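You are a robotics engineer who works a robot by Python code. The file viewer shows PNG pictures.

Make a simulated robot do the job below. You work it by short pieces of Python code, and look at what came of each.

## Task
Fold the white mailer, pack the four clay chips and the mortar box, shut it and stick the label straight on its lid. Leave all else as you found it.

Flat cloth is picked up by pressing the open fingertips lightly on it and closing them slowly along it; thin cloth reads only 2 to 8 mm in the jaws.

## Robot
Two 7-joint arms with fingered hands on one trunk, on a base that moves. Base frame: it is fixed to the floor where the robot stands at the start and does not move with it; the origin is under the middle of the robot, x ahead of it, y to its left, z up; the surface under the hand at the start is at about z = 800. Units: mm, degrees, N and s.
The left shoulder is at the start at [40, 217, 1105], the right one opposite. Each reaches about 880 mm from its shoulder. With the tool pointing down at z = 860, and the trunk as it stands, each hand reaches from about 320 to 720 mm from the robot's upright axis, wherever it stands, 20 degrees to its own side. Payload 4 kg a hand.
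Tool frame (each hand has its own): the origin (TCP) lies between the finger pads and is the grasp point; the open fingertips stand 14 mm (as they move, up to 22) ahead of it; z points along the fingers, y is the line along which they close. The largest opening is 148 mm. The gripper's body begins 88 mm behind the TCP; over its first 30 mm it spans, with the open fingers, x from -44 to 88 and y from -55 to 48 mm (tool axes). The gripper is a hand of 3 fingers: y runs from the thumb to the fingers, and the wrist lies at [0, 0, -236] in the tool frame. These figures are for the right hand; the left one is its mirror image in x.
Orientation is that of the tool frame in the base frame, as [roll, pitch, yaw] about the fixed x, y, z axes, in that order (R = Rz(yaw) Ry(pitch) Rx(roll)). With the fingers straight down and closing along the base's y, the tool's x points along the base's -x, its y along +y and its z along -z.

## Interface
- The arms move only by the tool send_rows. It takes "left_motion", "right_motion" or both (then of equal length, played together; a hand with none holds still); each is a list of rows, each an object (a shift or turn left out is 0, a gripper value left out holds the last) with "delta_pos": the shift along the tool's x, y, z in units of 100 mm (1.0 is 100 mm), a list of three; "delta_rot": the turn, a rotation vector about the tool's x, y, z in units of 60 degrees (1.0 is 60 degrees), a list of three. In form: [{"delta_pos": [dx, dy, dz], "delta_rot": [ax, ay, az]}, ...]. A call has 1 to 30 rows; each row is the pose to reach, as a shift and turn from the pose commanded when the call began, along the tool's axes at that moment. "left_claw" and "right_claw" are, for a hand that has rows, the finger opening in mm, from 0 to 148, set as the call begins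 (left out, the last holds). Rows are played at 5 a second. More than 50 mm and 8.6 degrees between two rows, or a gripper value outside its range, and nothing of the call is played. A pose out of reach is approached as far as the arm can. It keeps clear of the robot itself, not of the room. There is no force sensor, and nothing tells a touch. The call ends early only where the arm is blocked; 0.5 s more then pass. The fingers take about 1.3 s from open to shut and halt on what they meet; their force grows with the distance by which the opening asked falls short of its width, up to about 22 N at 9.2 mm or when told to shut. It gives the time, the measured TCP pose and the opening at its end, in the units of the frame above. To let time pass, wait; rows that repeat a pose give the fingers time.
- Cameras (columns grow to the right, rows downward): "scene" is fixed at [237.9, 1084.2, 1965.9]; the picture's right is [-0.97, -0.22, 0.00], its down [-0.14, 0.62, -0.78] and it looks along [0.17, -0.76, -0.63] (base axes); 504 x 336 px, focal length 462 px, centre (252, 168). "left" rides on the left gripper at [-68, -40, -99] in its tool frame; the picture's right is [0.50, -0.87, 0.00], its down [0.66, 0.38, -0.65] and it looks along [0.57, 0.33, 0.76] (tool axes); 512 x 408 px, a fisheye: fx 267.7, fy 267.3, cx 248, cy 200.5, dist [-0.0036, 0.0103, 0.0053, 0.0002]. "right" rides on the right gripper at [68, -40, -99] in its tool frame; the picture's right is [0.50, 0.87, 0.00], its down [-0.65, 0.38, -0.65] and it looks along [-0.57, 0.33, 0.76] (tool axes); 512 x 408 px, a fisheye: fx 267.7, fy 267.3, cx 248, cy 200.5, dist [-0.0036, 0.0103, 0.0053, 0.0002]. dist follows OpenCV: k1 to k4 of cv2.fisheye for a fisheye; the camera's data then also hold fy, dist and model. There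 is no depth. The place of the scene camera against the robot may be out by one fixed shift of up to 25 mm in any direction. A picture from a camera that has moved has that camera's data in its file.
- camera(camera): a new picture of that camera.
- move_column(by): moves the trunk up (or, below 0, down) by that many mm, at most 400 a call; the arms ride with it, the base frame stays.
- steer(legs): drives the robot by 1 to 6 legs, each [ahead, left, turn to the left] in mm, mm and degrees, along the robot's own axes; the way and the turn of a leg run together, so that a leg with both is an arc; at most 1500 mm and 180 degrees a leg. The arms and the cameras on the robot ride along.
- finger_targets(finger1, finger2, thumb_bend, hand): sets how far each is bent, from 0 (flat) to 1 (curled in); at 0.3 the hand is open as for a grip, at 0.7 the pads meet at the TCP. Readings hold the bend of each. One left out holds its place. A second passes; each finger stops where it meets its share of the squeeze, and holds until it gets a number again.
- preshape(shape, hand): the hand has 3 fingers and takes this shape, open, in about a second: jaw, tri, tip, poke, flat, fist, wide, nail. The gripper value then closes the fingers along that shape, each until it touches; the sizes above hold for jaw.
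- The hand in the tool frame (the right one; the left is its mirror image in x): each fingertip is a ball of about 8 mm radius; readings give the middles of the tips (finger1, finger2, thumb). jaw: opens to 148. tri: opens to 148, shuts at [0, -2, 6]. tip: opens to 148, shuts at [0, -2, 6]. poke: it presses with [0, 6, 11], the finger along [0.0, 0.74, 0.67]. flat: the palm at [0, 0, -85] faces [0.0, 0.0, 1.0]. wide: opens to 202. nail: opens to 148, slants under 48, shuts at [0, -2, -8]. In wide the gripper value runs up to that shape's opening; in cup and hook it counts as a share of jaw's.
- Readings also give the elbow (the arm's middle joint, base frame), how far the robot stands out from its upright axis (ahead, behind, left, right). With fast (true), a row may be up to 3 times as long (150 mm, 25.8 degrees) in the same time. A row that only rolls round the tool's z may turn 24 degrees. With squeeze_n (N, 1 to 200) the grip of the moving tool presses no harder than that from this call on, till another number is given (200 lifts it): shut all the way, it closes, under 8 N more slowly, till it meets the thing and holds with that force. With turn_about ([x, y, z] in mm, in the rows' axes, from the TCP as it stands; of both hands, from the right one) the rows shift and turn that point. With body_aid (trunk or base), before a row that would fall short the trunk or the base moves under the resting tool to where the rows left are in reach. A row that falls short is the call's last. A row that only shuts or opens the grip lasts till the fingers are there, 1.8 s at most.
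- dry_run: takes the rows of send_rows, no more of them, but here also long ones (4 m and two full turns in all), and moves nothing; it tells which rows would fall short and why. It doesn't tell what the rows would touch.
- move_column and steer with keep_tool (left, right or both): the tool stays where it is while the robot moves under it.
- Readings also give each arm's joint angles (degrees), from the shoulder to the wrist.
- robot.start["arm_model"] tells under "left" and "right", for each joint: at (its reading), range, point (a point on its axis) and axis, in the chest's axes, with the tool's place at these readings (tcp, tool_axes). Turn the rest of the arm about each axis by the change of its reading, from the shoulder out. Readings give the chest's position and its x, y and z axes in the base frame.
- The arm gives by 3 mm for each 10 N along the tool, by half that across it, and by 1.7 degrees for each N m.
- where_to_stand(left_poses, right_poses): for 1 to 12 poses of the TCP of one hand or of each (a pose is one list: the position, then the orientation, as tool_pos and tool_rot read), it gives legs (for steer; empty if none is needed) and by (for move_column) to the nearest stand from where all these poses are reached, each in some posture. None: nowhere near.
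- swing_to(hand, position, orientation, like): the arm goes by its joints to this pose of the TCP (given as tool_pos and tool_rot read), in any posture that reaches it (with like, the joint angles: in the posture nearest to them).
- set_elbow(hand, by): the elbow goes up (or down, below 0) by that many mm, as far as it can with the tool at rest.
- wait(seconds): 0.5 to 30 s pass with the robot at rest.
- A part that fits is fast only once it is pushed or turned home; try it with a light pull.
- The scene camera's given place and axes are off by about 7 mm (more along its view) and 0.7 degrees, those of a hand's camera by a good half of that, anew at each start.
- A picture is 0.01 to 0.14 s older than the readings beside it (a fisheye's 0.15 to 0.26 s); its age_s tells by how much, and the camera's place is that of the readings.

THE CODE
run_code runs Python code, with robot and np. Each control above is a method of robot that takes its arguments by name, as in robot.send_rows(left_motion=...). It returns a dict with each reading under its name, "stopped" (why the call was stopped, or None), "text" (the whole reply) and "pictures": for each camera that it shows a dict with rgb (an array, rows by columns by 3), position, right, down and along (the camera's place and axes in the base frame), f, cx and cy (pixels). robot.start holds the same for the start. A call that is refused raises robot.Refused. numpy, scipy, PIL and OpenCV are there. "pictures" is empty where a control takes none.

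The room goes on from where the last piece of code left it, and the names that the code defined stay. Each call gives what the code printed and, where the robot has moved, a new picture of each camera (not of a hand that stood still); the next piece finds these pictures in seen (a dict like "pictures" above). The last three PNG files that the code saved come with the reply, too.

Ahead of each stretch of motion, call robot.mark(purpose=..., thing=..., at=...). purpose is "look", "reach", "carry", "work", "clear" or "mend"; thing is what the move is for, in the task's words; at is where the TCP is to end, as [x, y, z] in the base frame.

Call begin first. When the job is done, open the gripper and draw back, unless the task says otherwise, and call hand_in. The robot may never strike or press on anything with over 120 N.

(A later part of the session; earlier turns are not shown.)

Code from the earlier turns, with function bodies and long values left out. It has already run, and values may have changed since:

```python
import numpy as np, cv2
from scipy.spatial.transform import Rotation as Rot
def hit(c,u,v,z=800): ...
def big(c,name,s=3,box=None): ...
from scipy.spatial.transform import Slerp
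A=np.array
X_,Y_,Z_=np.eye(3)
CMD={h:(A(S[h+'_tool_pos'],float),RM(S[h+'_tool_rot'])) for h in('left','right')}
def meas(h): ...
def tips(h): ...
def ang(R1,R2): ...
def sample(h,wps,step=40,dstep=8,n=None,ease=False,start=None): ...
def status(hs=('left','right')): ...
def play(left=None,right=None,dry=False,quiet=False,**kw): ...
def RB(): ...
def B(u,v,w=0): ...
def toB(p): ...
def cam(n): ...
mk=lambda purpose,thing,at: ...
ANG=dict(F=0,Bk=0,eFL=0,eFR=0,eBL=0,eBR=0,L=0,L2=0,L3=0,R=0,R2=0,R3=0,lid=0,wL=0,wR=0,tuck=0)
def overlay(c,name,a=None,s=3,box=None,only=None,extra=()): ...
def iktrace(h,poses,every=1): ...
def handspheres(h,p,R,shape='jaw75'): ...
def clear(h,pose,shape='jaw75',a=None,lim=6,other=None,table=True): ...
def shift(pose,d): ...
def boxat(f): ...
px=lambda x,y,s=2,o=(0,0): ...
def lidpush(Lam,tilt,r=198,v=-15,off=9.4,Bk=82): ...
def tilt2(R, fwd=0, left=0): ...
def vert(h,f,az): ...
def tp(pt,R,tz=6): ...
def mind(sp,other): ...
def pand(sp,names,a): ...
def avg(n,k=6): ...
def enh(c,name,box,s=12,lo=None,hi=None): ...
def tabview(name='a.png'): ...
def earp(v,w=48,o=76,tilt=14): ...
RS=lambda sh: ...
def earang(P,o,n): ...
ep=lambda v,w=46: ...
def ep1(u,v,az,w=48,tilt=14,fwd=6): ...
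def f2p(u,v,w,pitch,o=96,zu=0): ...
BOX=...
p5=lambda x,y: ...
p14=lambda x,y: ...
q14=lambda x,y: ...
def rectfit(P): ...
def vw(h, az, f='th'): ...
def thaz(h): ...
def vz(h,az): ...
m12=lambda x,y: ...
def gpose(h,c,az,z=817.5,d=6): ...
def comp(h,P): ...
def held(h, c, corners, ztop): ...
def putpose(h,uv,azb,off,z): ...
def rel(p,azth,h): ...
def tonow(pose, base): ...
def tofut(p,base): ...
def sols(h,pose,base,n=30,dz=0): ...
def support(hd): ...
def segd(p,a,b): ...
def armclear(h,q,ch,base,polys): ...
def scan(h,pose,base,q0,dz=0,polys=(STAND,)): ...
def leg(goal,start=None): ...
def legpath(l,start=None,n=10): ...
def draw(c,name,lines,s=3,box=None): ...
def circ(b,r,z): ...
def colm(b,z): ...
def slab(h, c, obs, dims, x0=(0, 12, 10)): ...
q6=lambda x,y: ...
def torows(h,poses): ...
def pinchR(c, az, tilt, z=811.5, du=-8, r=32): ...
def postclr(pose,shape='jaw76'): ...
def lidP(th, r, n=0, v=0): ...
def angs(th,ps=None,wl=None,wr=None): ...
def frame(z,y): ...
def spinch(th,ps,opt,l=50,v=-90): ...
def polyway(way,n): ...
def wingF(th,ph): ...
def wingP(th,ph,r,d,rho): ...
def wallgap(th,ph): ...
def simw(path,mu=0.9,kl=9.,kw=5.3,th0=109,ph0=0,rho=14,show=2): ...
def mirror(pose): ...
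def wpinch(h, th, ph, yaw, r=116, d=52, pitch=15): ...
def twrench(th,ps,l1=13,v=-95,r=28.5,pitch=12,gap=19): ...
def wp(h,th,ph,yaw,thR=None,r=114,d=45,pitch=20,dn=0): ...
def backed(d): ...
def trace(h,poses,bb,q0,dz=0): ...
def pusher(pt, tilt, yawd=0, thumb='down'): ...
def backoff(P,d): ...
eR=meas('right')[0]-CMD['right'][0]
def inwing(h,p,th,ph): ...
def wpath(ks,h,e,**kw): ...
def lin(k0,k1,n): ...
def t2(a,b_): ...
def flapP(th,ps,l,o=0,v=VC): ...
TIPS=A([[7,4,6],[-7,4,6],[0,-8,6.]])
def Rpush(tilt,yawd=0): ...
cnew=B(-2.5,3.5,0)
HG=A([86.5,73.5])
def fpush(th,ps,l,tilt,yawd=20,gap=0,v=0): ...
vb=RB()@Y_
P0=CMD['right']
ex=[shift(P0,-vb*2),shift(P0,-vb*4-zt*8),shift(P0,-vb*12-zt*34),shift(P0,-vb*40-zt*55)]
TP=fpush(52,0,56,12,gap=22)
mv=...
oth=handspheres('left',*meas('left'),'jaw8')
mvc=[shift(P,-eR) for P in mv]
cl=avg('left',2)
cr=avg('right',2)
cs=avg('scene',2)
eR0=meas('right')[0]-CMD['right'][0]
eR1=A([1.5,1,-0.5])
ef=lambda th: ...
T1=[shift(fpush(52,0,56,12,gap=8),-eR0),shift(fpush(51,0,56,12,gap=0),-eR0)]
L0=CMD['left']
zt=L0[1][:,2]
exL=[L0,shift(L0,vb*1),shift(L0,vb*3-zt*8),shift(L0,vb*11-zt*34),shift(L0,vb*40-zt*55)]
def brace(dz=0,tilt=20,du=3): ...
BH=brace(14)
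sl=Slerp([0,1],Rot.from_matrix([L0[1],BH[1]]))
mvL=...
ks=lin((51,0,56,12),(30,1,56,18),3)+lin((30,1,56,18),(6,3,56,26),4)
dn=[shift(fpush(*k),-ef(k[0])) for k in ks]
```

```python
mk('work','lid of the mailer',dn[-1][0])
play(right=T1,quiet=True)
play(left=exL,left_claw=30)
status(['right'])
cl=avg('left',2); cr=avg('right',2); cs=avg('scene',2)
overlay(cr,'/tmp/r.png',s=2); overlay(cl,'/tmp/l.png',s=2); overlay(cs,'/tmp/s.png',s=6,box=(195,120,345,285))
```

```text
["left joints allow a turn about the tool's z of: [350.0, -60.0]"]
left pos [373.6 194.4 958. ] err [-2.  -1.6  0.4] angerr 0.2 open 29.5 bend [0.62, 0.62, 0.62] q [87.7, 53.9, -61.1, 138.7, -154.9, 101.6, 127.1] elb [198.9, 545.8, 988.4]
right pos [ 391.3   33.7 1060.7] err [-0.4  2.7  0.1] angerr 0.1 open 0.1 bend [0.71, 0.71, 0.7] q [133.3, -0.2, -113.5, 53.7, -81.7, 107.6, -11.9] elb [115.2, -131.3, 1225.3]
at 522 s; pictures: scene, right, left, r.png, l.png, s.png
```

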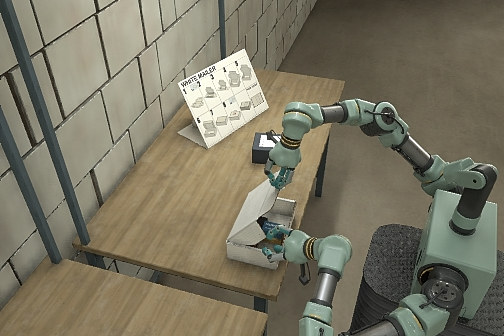

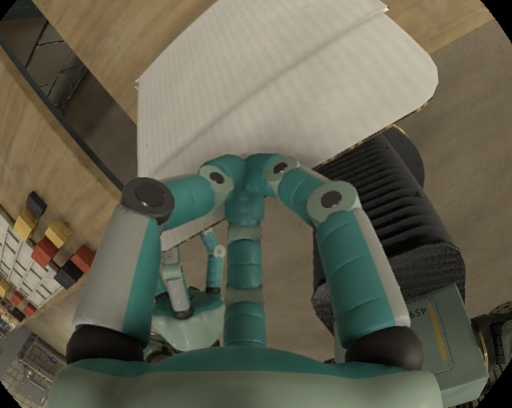

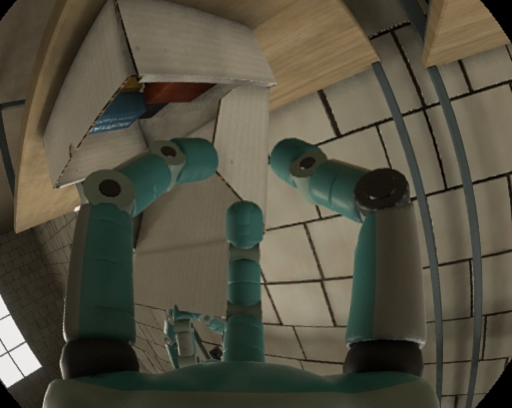

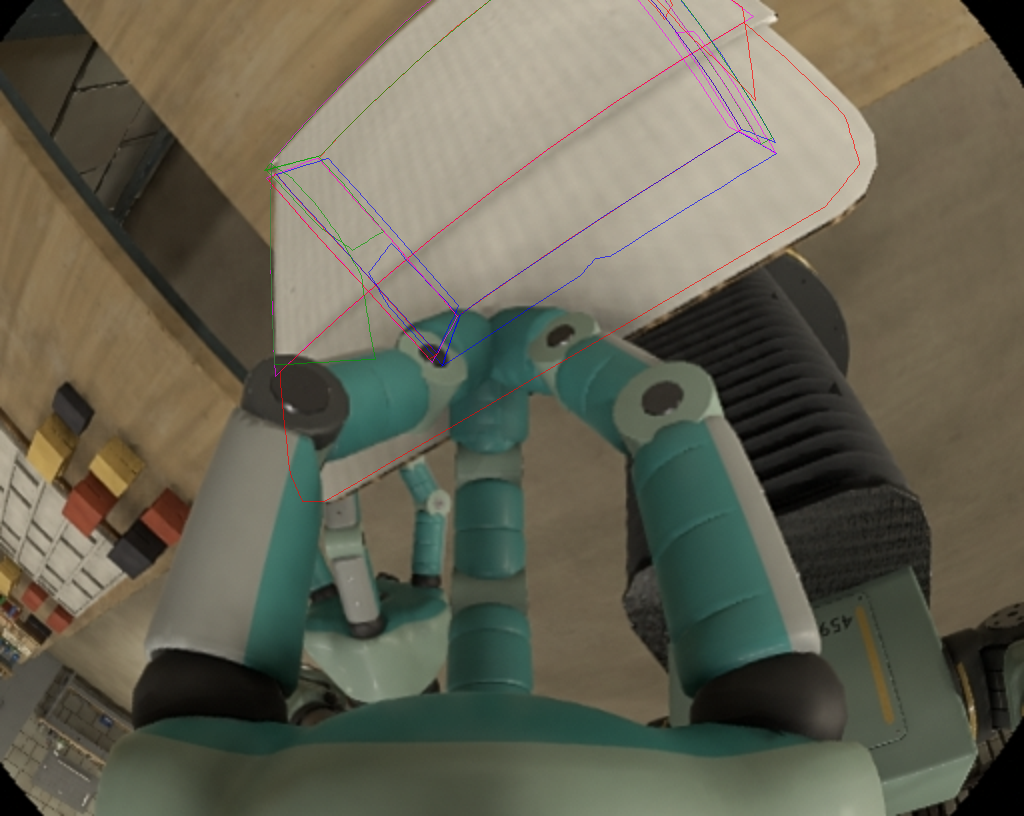

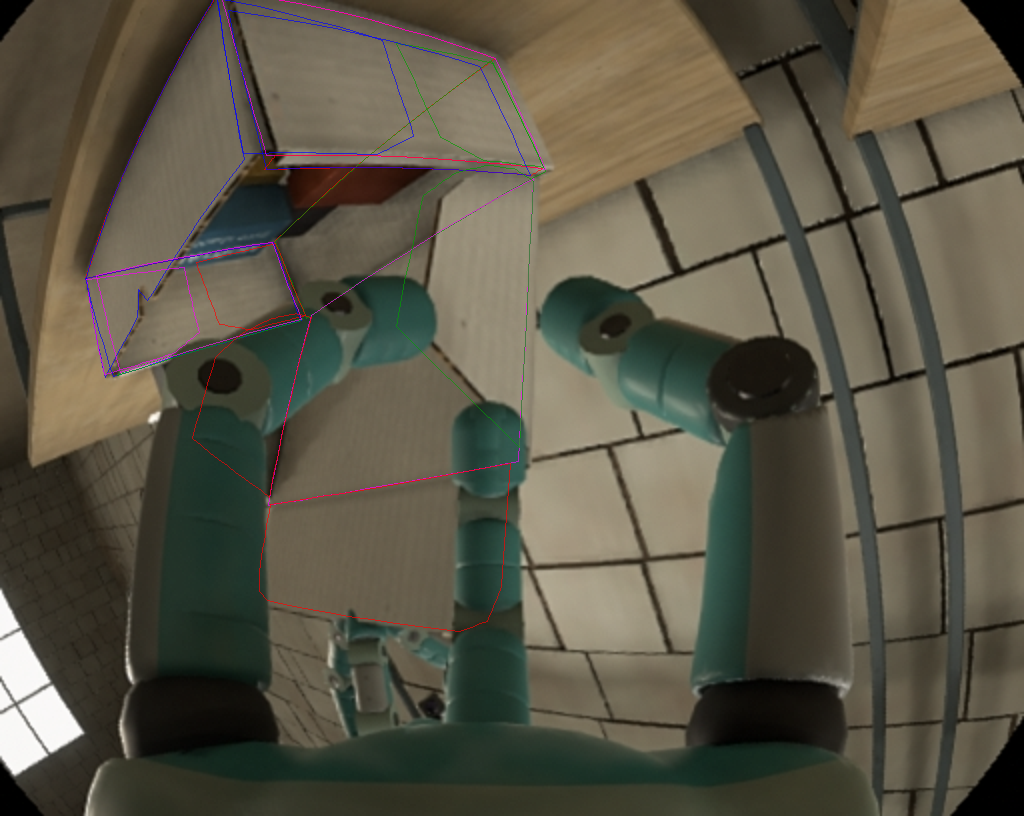

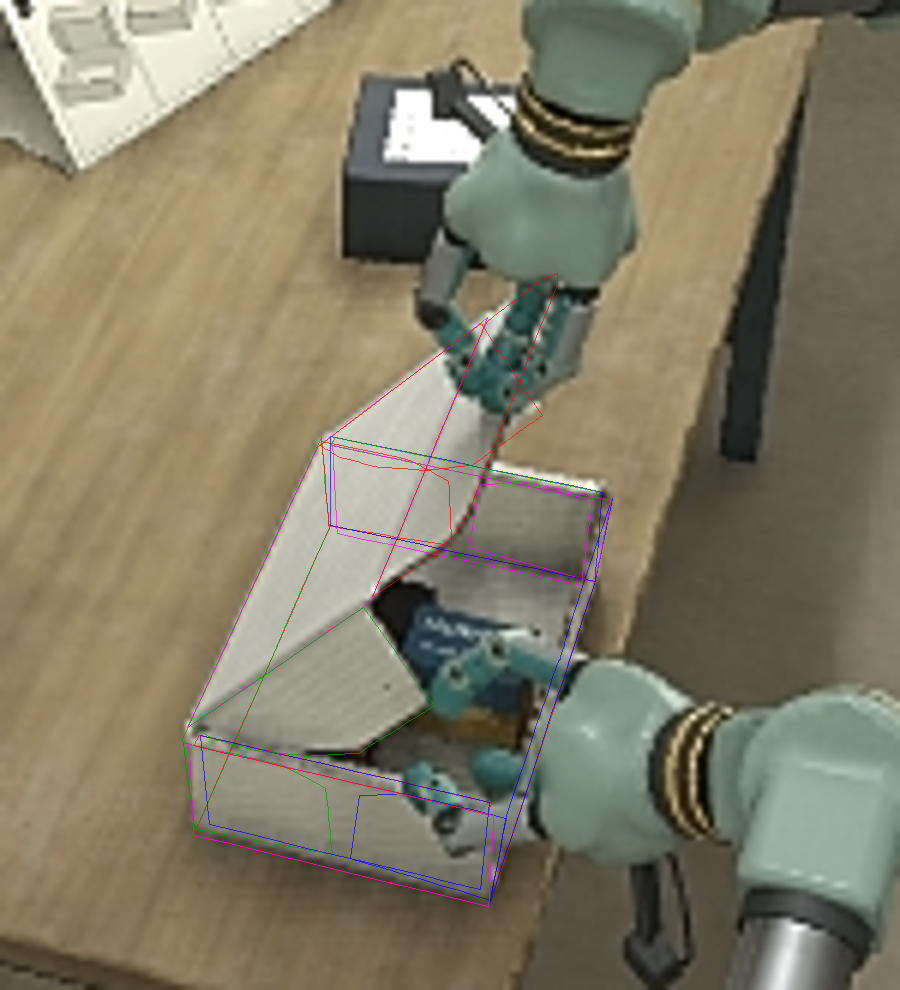

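```python
eR=A([0.5,1.8,0.])
ks=lin((51,0,61,12),(30,1,58,18),3)+lin((30,1,58,18),(6,3,56,26),4)
dn=[shift(fpush(*k),-eR) for k in ks]
play(left=mvL,right=dn,left_claw=0,squeeze_n=22)
ANG.update(angs(6,3,86,86))
cl=avg('left',2); cr=avg('right',2); cs=avg('scene',2)
overlay(cr,'/tmp/r.png',s=2); overlay(cl,'/tmp/l.png',s=2); overlay(cs,'/tmp/s.png',s=6,box=(195,120,345,285))
```

```text
["left joints allow a turn about the tool's z of: [190.0, -170.0]", "right joints allow a turn about the tool's z of: [160.0, -220.0]"]
left pos [530.4  23.1 903.2] err [ 3.6 -0.7 -0.8] angerr 0.3 open 0.0 bend [0.7, 0.7, 0.7] q [105.7, 2.6, -93.9, 46.8, -124.1, 103.2, 17.9] elb [263.6, 238.1, 1082.1]
right pos [302.9  39.2 909.6] err [-0.6  2.1 -0.8] angerr 0.3 open 0.1 bend [0.71, 0.71, 0.7] q [130.9, 16.3, -111.8, 115.0, -101.0, 67.2, 52.7] elb [100.3, -235.8, 1207.1]
at 525 s; pictures: scene, right, left, r.png, l.png, s.png
```

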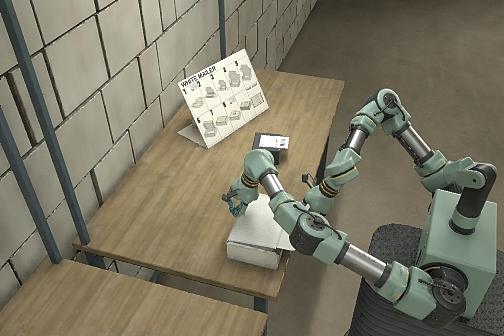

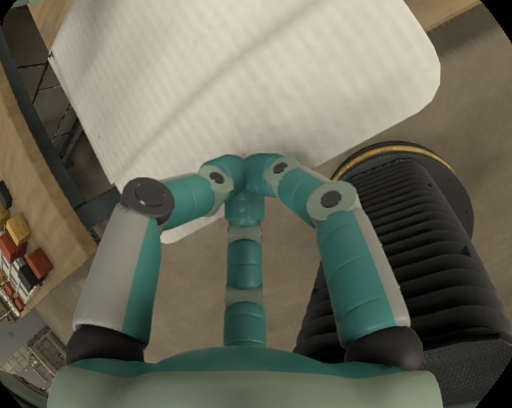

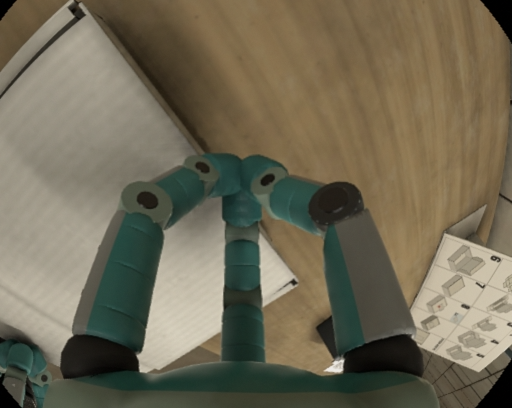

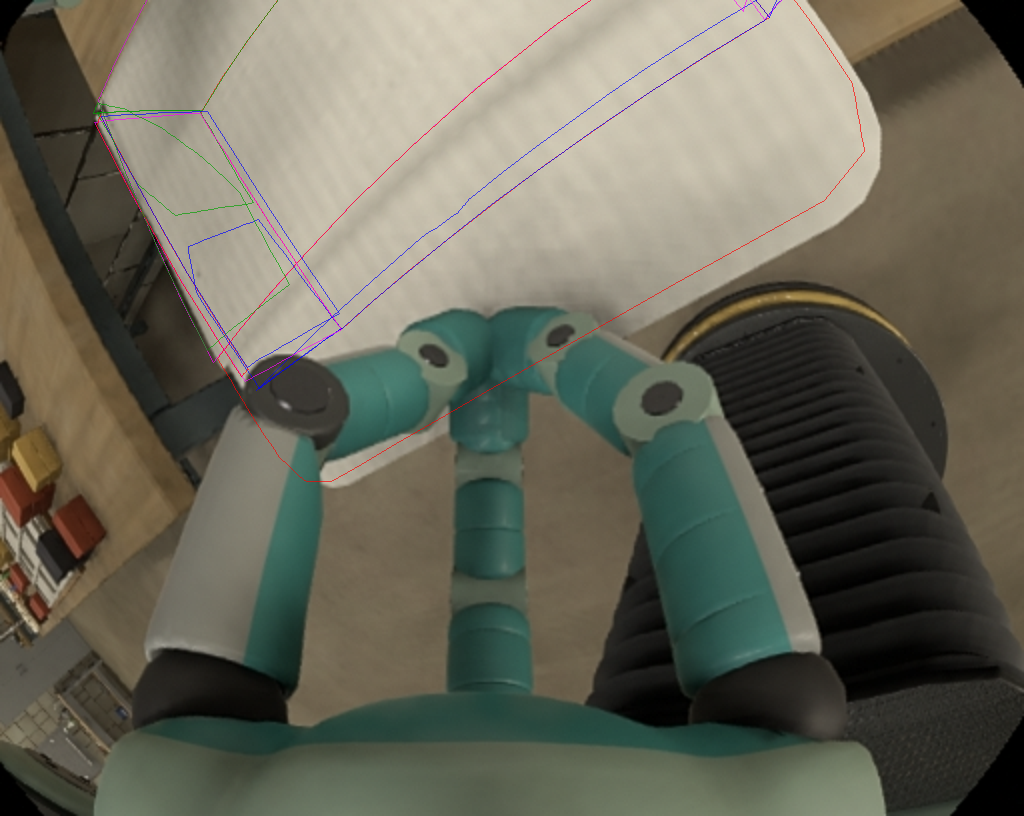

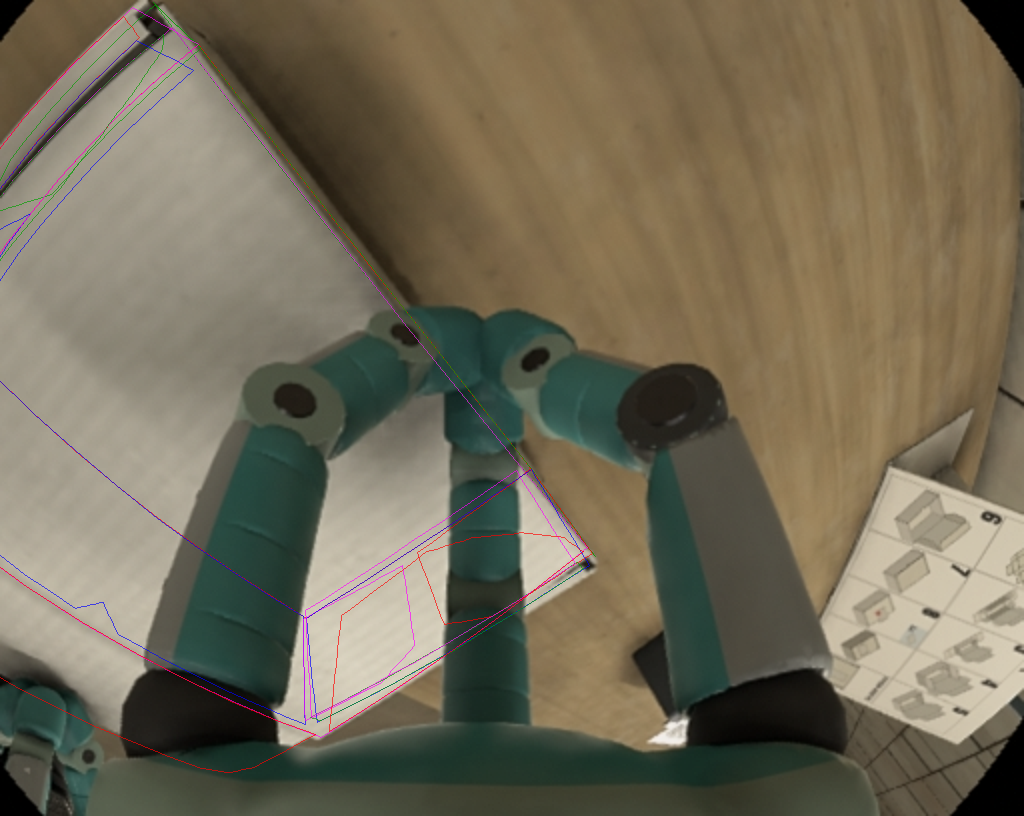

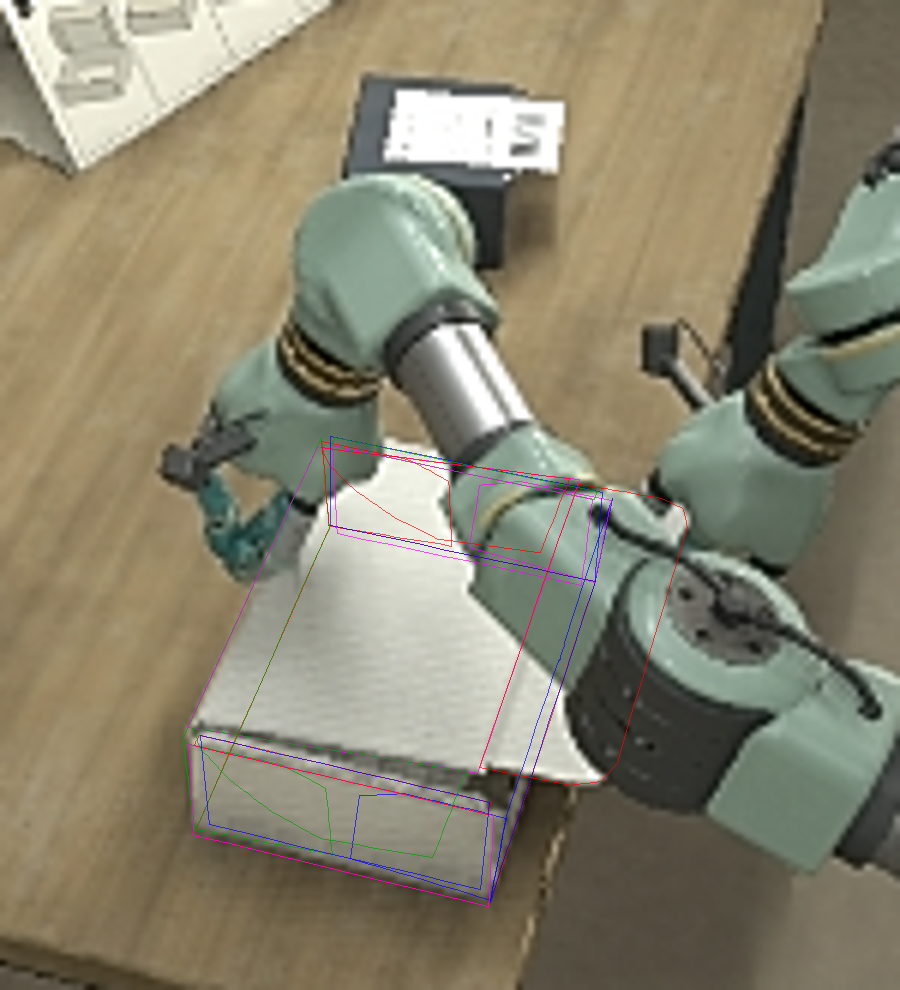

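```python
print('tipsL',toB(tips('left'))); print('tipsR',toB(tips('right')))
print('back edge',[toB(hit(cl,*px(*q),875)) for q in[(163,2),(260,115),(385,285),(540,490),(596,567)]])
t=toB(tips('right')); wz=t[:,2].min()-9.5
print('flap end',[toB(hit(cr,*px(*q),800+wz)) for q in[(820,236),(720,288),(640,332),(400,460)]],wz)
print('crease',[toB(hit(cr,*px(*q),800+wz-3)) for q in[(600,25),(500,105),(400,190),(310,275)]])
```

```text
tipsL [[ 93.2   5.3  95.5]
 [ 93.   -6.5  95. ]
 [101.6  -0.7  99.8]]
tipsR [[-131.4   -5.8  101.7]
 [-134.8    3.2  102.6]
 [-125.4    1.   108. ]]
back edge [array([ 88.5, 120.1,  75. ]), array([90.3, 81.7, 75. ]), array([88.9, 27.1, 75. ]), array([ 86.6, -66.3,  75. ]), array([  84. , -126.7,   75. ])]
flap end [array([-143.7,  -85.3,   92.2]), array([-143.1,  -58.6,   92.2]), array([-143.2,  -36. ,   92.2]), array([-142.5,   54.2,   92.2])] 92.18240219399914
crease [array([-76.7, -70.1,  89.2]), array([-77.5, -38.6,  89.2]), array([-77.2,  -2. ,  89.2]), array([-76.3,  42.4,  89.2])]
at 525 s; pictures: none, as the robot has not moved
```

```python
LL=163.5
ub=RB()@X_
Lb=shift(CMD['left'],ub*-3.6+A([0,0,-15.5]))
ks=lin((6,3,54,26),(0,0,53,28),2)+lin((0,0,53,28),(1.3,21,50,33),2)+lin((1.3,21,50,33),(3.6,44,44,38),3)
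B2=[shift(fpush(*k),-eR) for k in ks]
mk('work','tuck flap of the mailer',fpush(19,100,38,52)[0])
r=play(left=[shift(Lb,(0,0,7)),shift(Lb,(0,0,2)),Lb],right=[CMD['right']]+B2,dry=True)
if 'every row is in reach' in r['text']:
    play(left=[shift(Lb,(0,0,7)),shift(Lb,(0,0,2)),Lb],right=[CMD['right']]+B2)
    print('tipsL',toB(tips('left'))); print('tipsR',toB(tips('right')))
    ANG.update(angs(3.6,44))
    cl=avg('left',2); cr=avg('right',2); cs=avg('scene',2)
    overlay(cr,'/tmp/r.png',s=2); overlay(cl,'/tmp/l.png',s=2); overlay(cs,'/tmp/s.png',s=6,box=(195,120,345,285))
```

```text
every row is in reach
left fingertips at the last pose, as now bent (base frame): [[523.0, 29.0, 881.0], [522.0, 18.0, 881.0], [531.0, 22.0, 884.0]]
right fingertips at the last pose, as now bent (base frame): [[317.0, 34.0, 859.0], [314.0, 43.0, 860.0], [321.0, 40.0, 866.0]]
["left joints allow a turn about the tool's z of: [190.0, -160.0]", "right joints allow a turn about the tool's z of: [140.0, -290.0]"]
left pos [523.9  22.7 889.3] err [ 0.7 -1.4  0.8] angerr 0.4 open 0.0 bend [0.71, 0.71, 0.7] q [104.3, 3.8, -93.7, 50.4, -124.9, 101.9, 21.2] elb [268.5, 244.1, 1073.3]
right pos [310.   37.3 870. ] err [-3.1  1.2  2.7] angerr 0.2 open 0.1 bend [0.71, 0.71, 0.7] q [126.9, 16.7, -116.8, 126.1, -128.8, 62.7, 77.4] elb [117.0, -243.3, 1188.5]
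tipsL [[86.7  4.5 81.5]
 [86.6 -7.3 81.1]
 [95.2 -1.6 85.9]]
tipsR [[-124.3   -6.    63.7]
 [-126.3    3.3   63.4]
 [-118.    -0.3   70.1]]
at 527 s; pictures: scene, right, left, r.png, l.png, s.png
```

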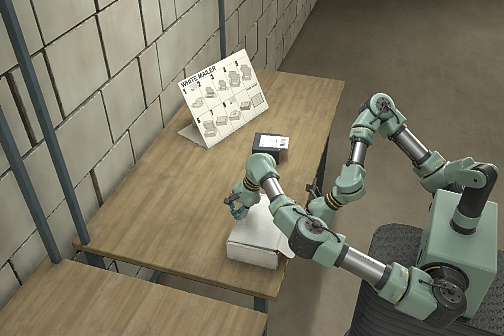

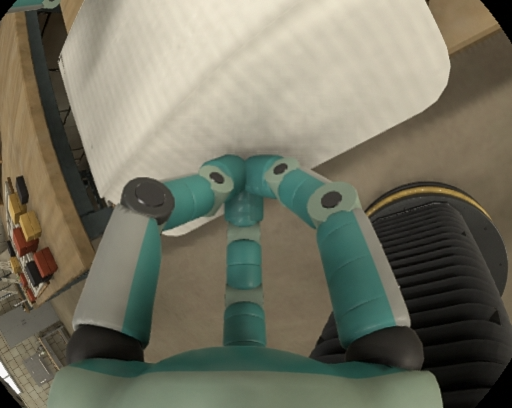

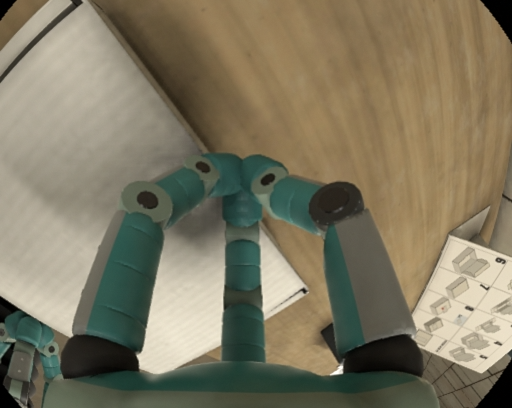

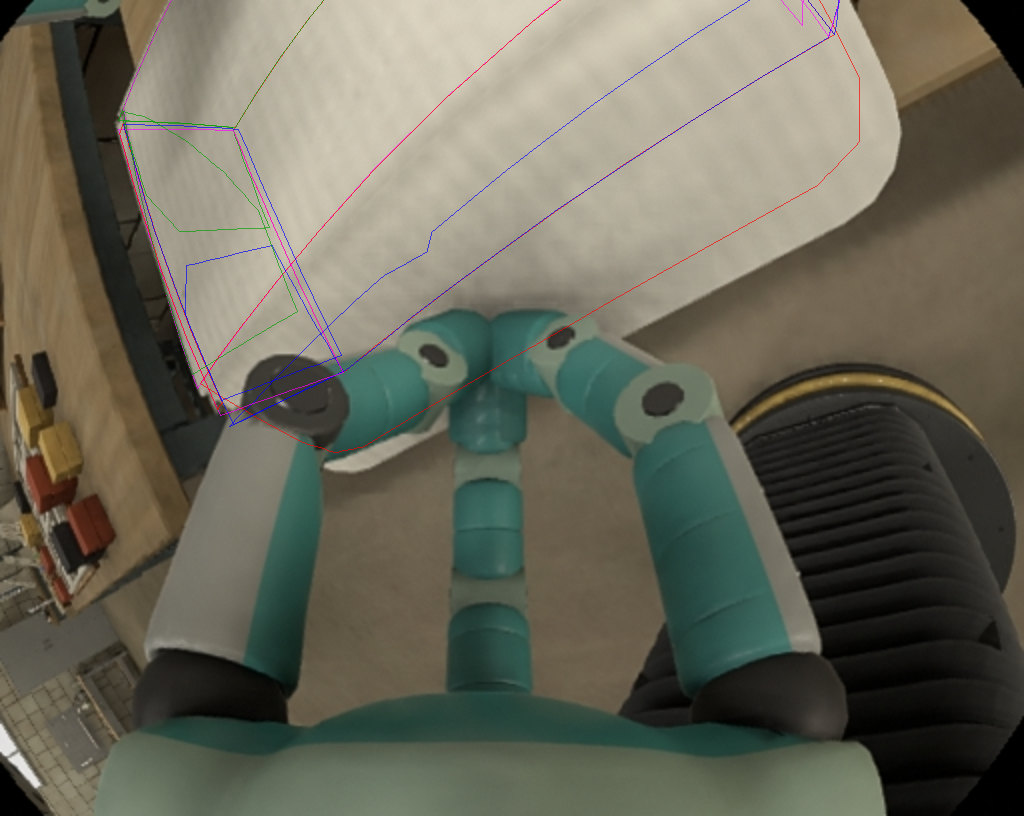

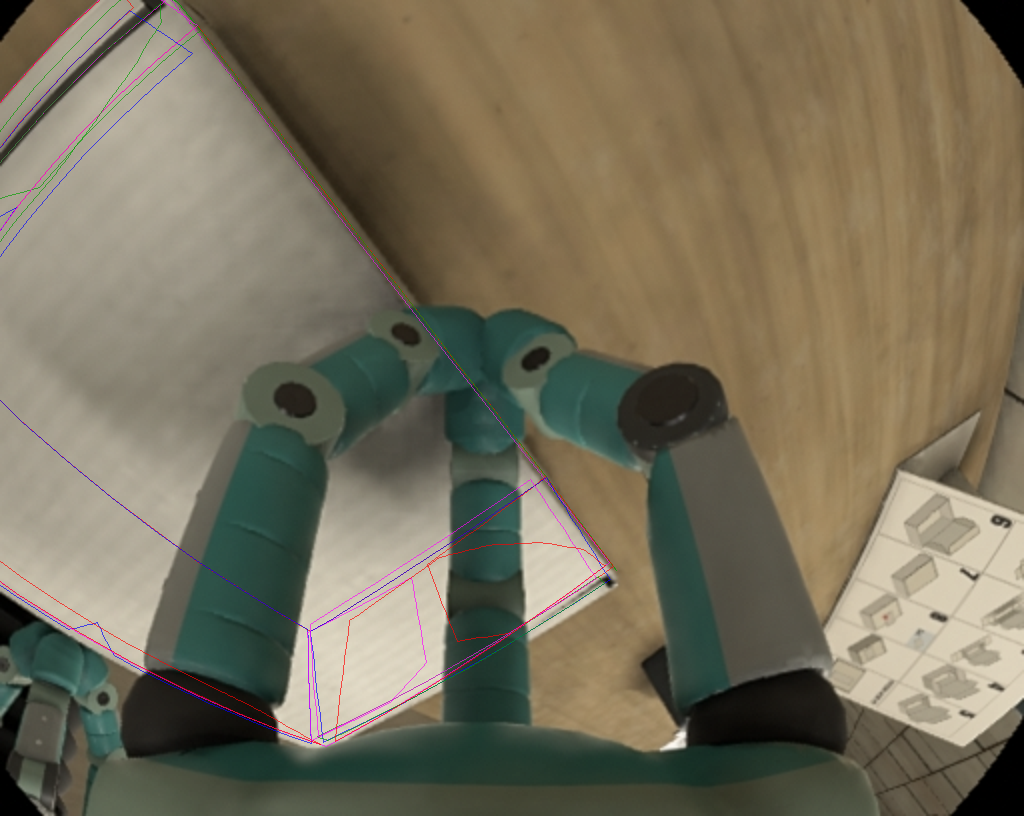

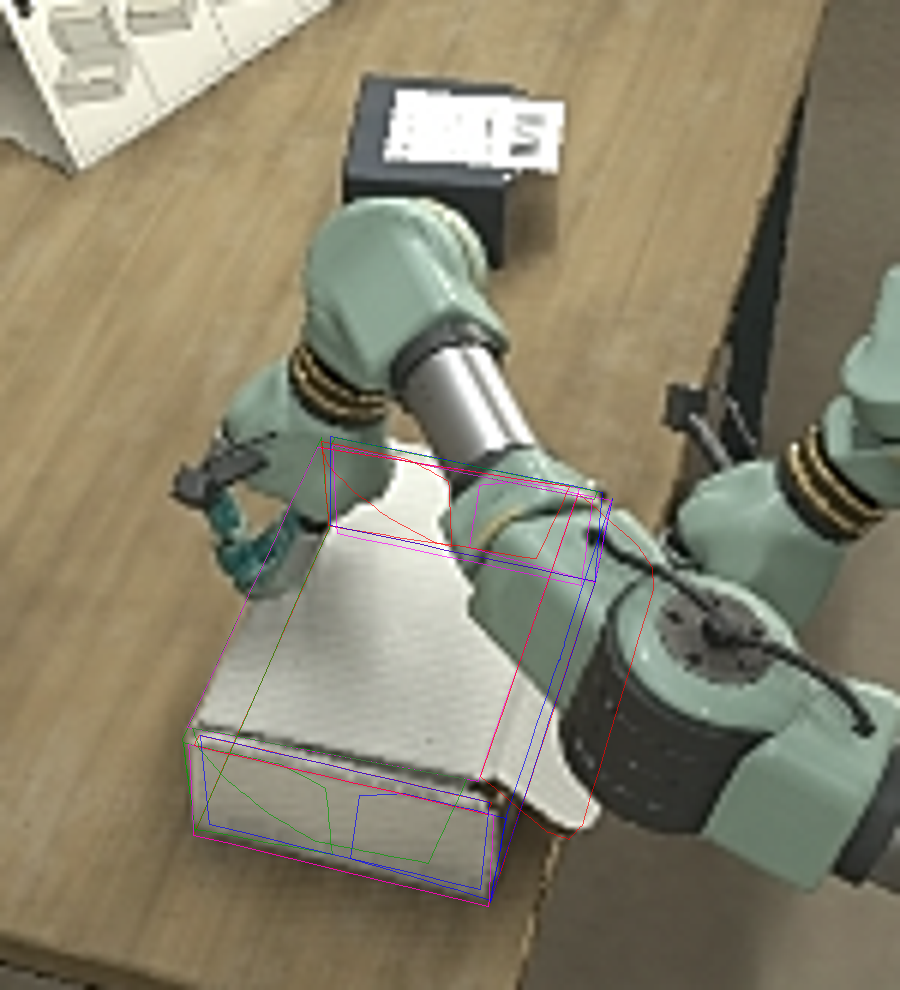

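```python
print(BOX,HG,LL,eR)
status()
```

```text
{'c': array([435.8,  30.6, 800. ]), 'yaw': np.float64(-4.270158524680179), 'roll': 0, 'tilt': 0} [86.5 73.5] 163.5 [0.5 1.8 0. ]
left pos [523.9  22.7 889.3] err [ 0.7 -1.4  0.8] angerr 0.4 open 0.0 bend [0.71, 0.71, 0.7] q [104.3, 3.8, -93.7, 50.4, -124.9, 101.9, 21.2] elb [268.5, 244.1, 1073.3]
right pos [310.   37.3 870. ] err [-3.1  1.2  2.7] angerr 0.2 open 0.1 bend [0.71, 0.71, 0.7] q [126.9, 16.7, -116.8, 126.1, -128.8, 62.7, 77.4] elb [117.0, -243.3, 1188.5]
at 527 s; pictures: none, as the robot has not moved
```

```python
cs=cam('scene'); cl=cam('left'); cr=cam('right')
big(cs,'s.png',6,(195,120,345,285)); big(cl,'l.png',2); big(cr,'r.png',2)
```

```text
at 527 s; pictures: s.png, l.png, r.png
```

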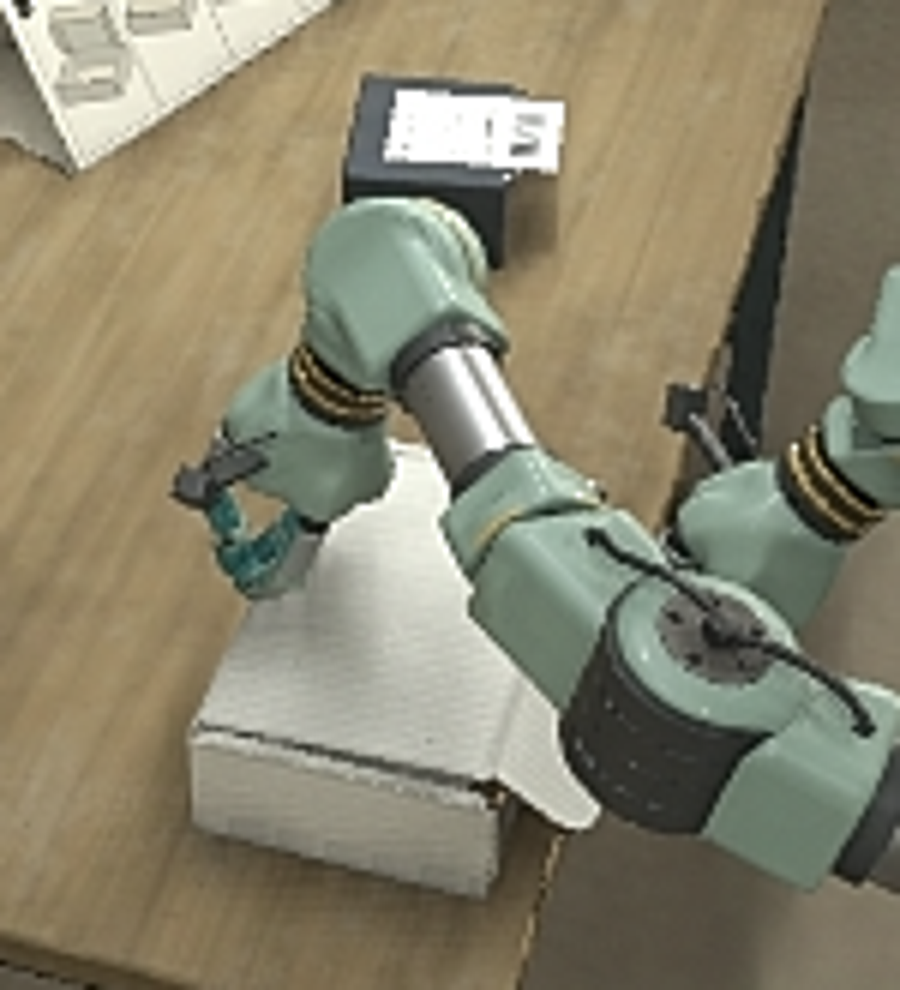

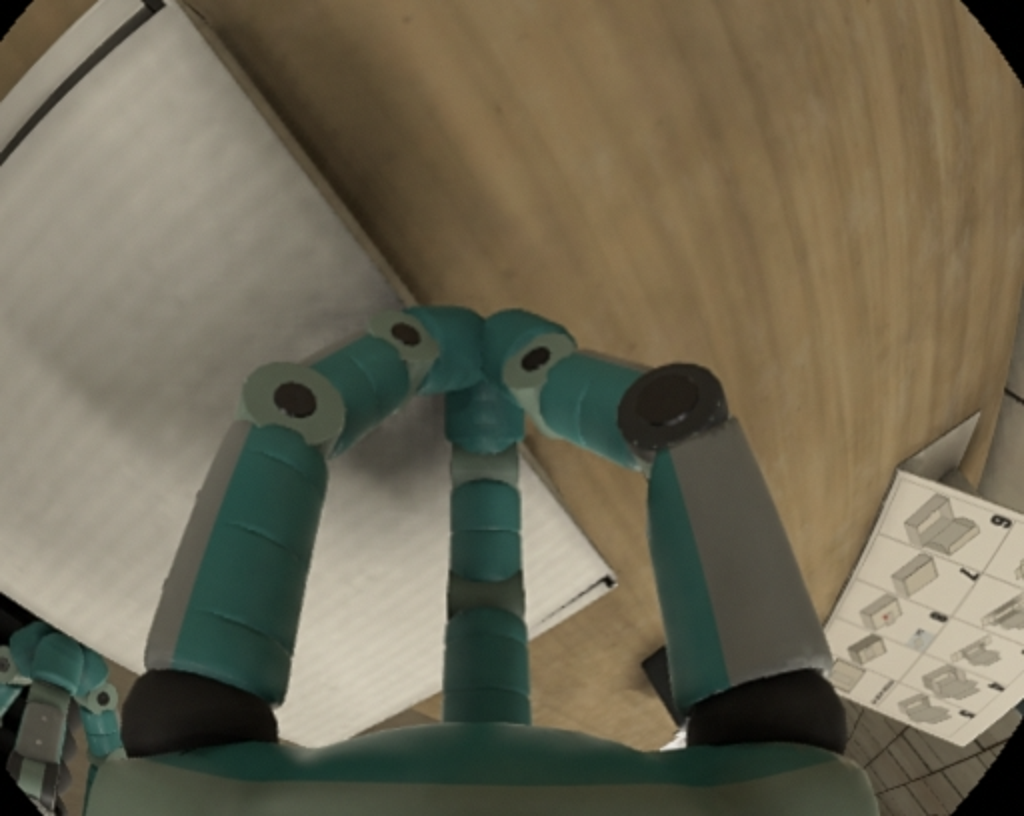

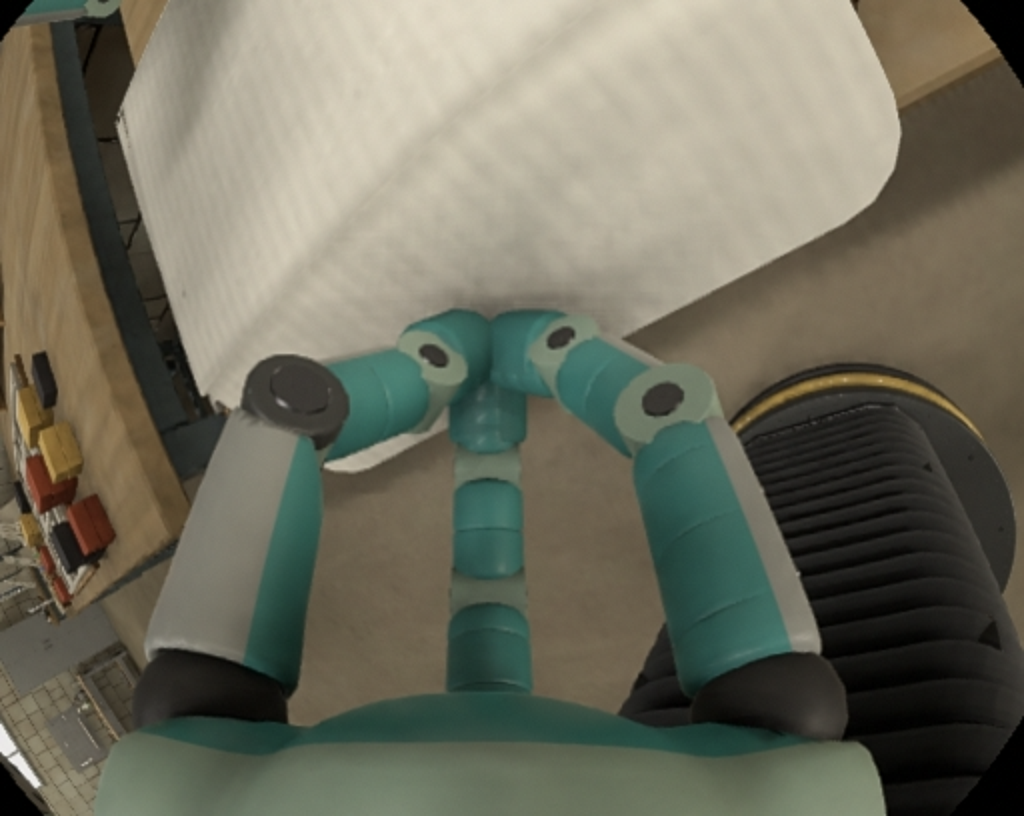

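```python
Lb2=shift(CMD['left'],RB()@A([1.5,0,-3]))
ks=lin((3.6,44,44,38),(9,57,42,43),3)
Rp=[CMD['right']]+[shift(fpush(*k),-A(eR)) for k in ks]
for k in ks: print(np.round(k,1),np.round(toB(fpush(*k)[0]),1))
play(left=[Lb2],right=Rp,dry=True)
robot.mark(purpose='work',thing='tuck flap of the mailer',at=[float(x) for x in Rp[-1][0]])
play(left=[Lb2],right=Rp)
cs=cam('scene'); cr=cam('right')
overlay(cs,'s.png',angs(9,57,86,86),6,(195,120,345,285),only=['lid','tuck','F','L']); overlay(cr,'r.png',angs(9,57,86,86),2,only=['lid','tuck','F'])
```

```text
[ 5.4 48.3 43.3 39.7] [-120.7   -1.8   70.9]
[ 7.2 52.7 42.7 41.3] [-118.7   -1.9   74.6]
[ 9. 57. 42. 43.] [-116.6   -1.9   78.4]
every row is in reach
left fingertips at the last pose, as now bent (base frame): [[524.0, 29.0, 878.0], [524.0, 18.0, 878.0], [532.0, 22.0, 881.0]]
right fingertips at the last pose, as now bent (base frame): [[323.0, 34.0, 871.0], [320.0, 44.0, 871.0], [327.0, 40.0, 878.0]]
["left joints allow a turn about the tool's z of: [190.0, -160.0]", "right joints allow a turn about the tool's z of: [130.0, -300.0]"]
left pos [526.   22.9 885.4] err [ 1.3 -1.1 -0.1] angerr 0.4 open 0.0 bend [0.71, 0.71, 0.7] q [104.1, 3.7, -93.7, 50.0, -124.9, 101.6, 21.1] elb [266.6, 244.0, 1070.1]
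right pos [316.6  37.2 878. ] err [-2.3  1.6 -0.4] angerr 0.4 open 0.1 bend [0.71, 0.71, 0.7] q [126.6, 17.7, -116.8, 128.5, -137.2, 64.5, 81.9] elb [113.3, -248.4, 1185.6]
at 529 s; pictures: scene, right, s.png, r.png
```

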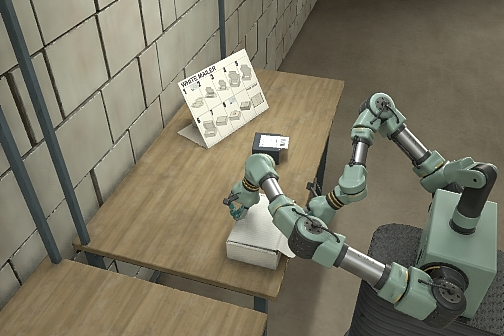

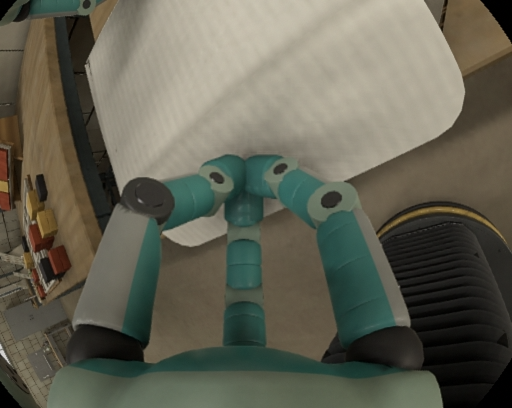

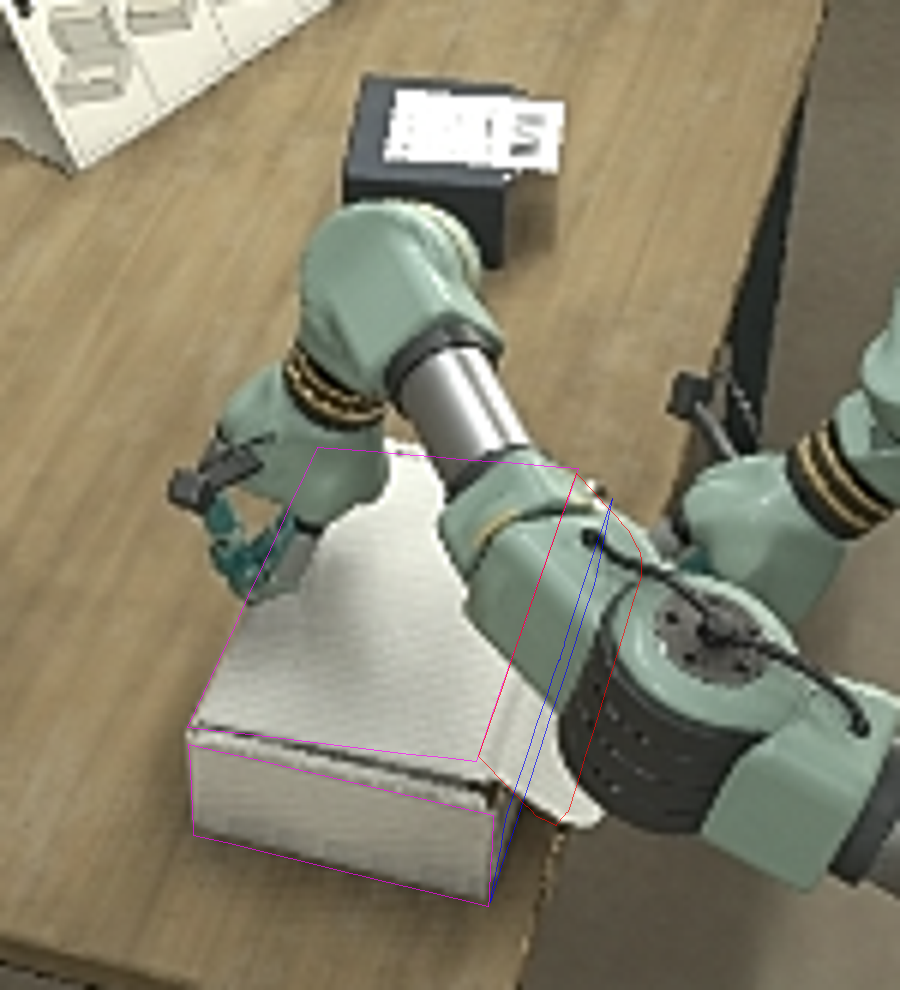

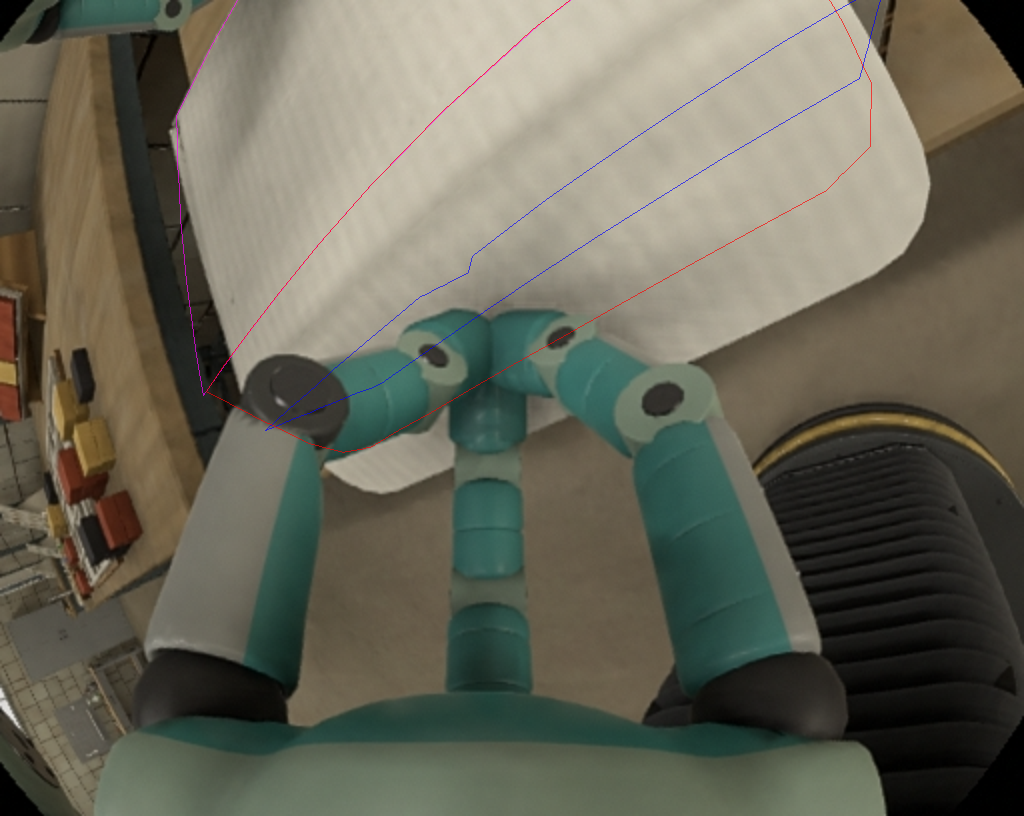

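```python
cl=cam('left')
overlay(cl,'l.png',angs(3,40,86,86),2,only=['lid','tuck','Bk','L'])
overlay(cr,'r.png',angs(3,38,86,86),2,only=['lid','tuck','F'])
for h in ('left','right'): print(h,np.round([toB(t) for t in tips(h)],1))
```

```text
left [[88.9  5.2 78. ]
 [88.6 -7.  77.2]
 [97.3 -1.2 82. ]]
right [[-117.1   -5.4   71.7]
 [-119.2    3.9   71.6]
 [-111.5    0.1   78.8]]
at 529 s; pictures: l.png, r.png
```

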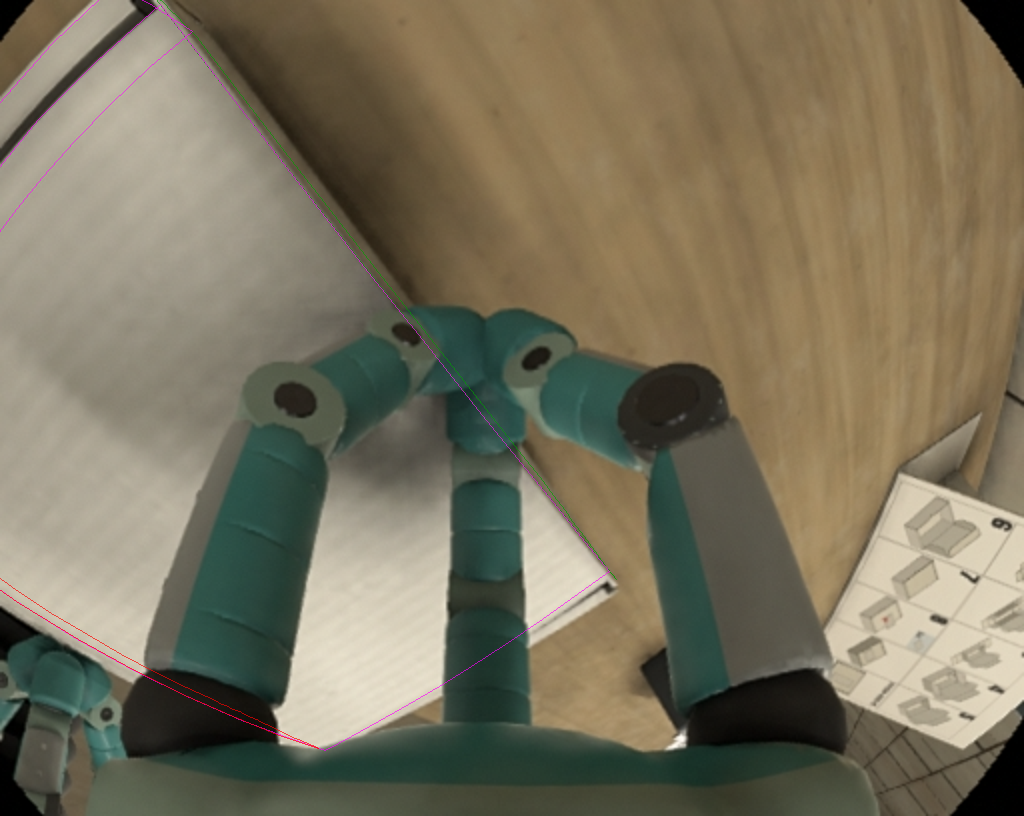

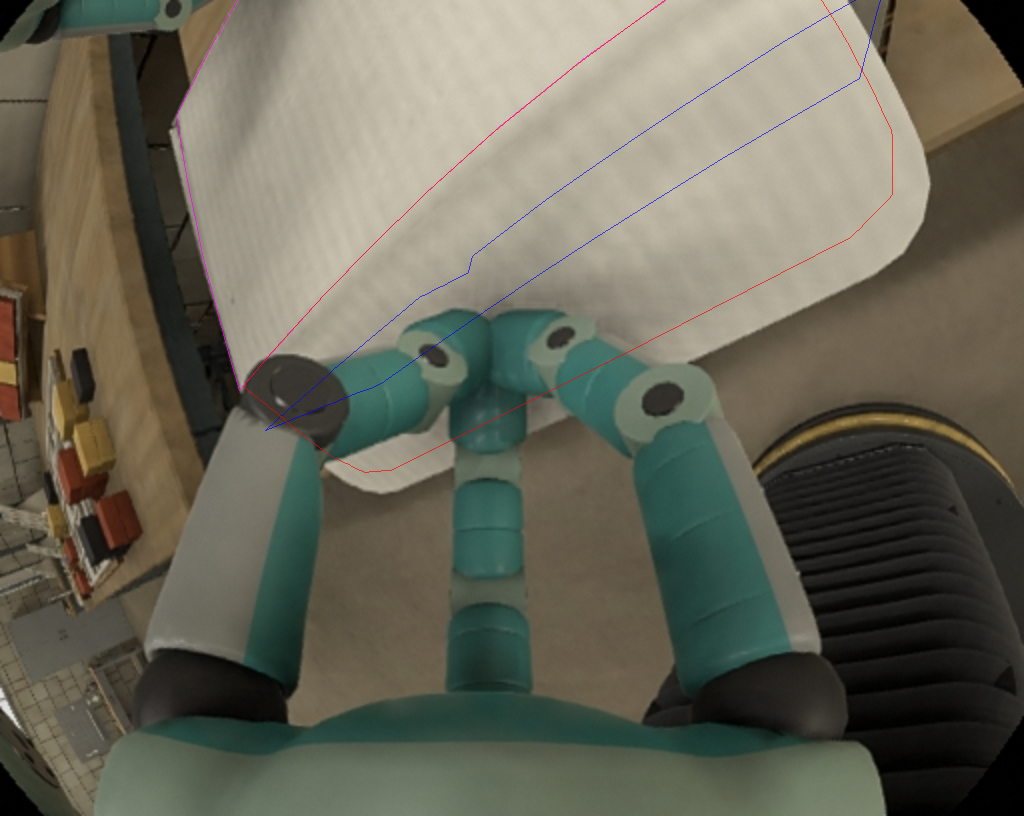

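```python
enh(cl,'a.png',(40,0,120,50),12); enh(cl,'b.png',(250,250,330,330),12); enh(cs,'c.png',(218,225,305,280),11)
```

```text
at 529 s; pictures: a.png, b.png, c.png
```

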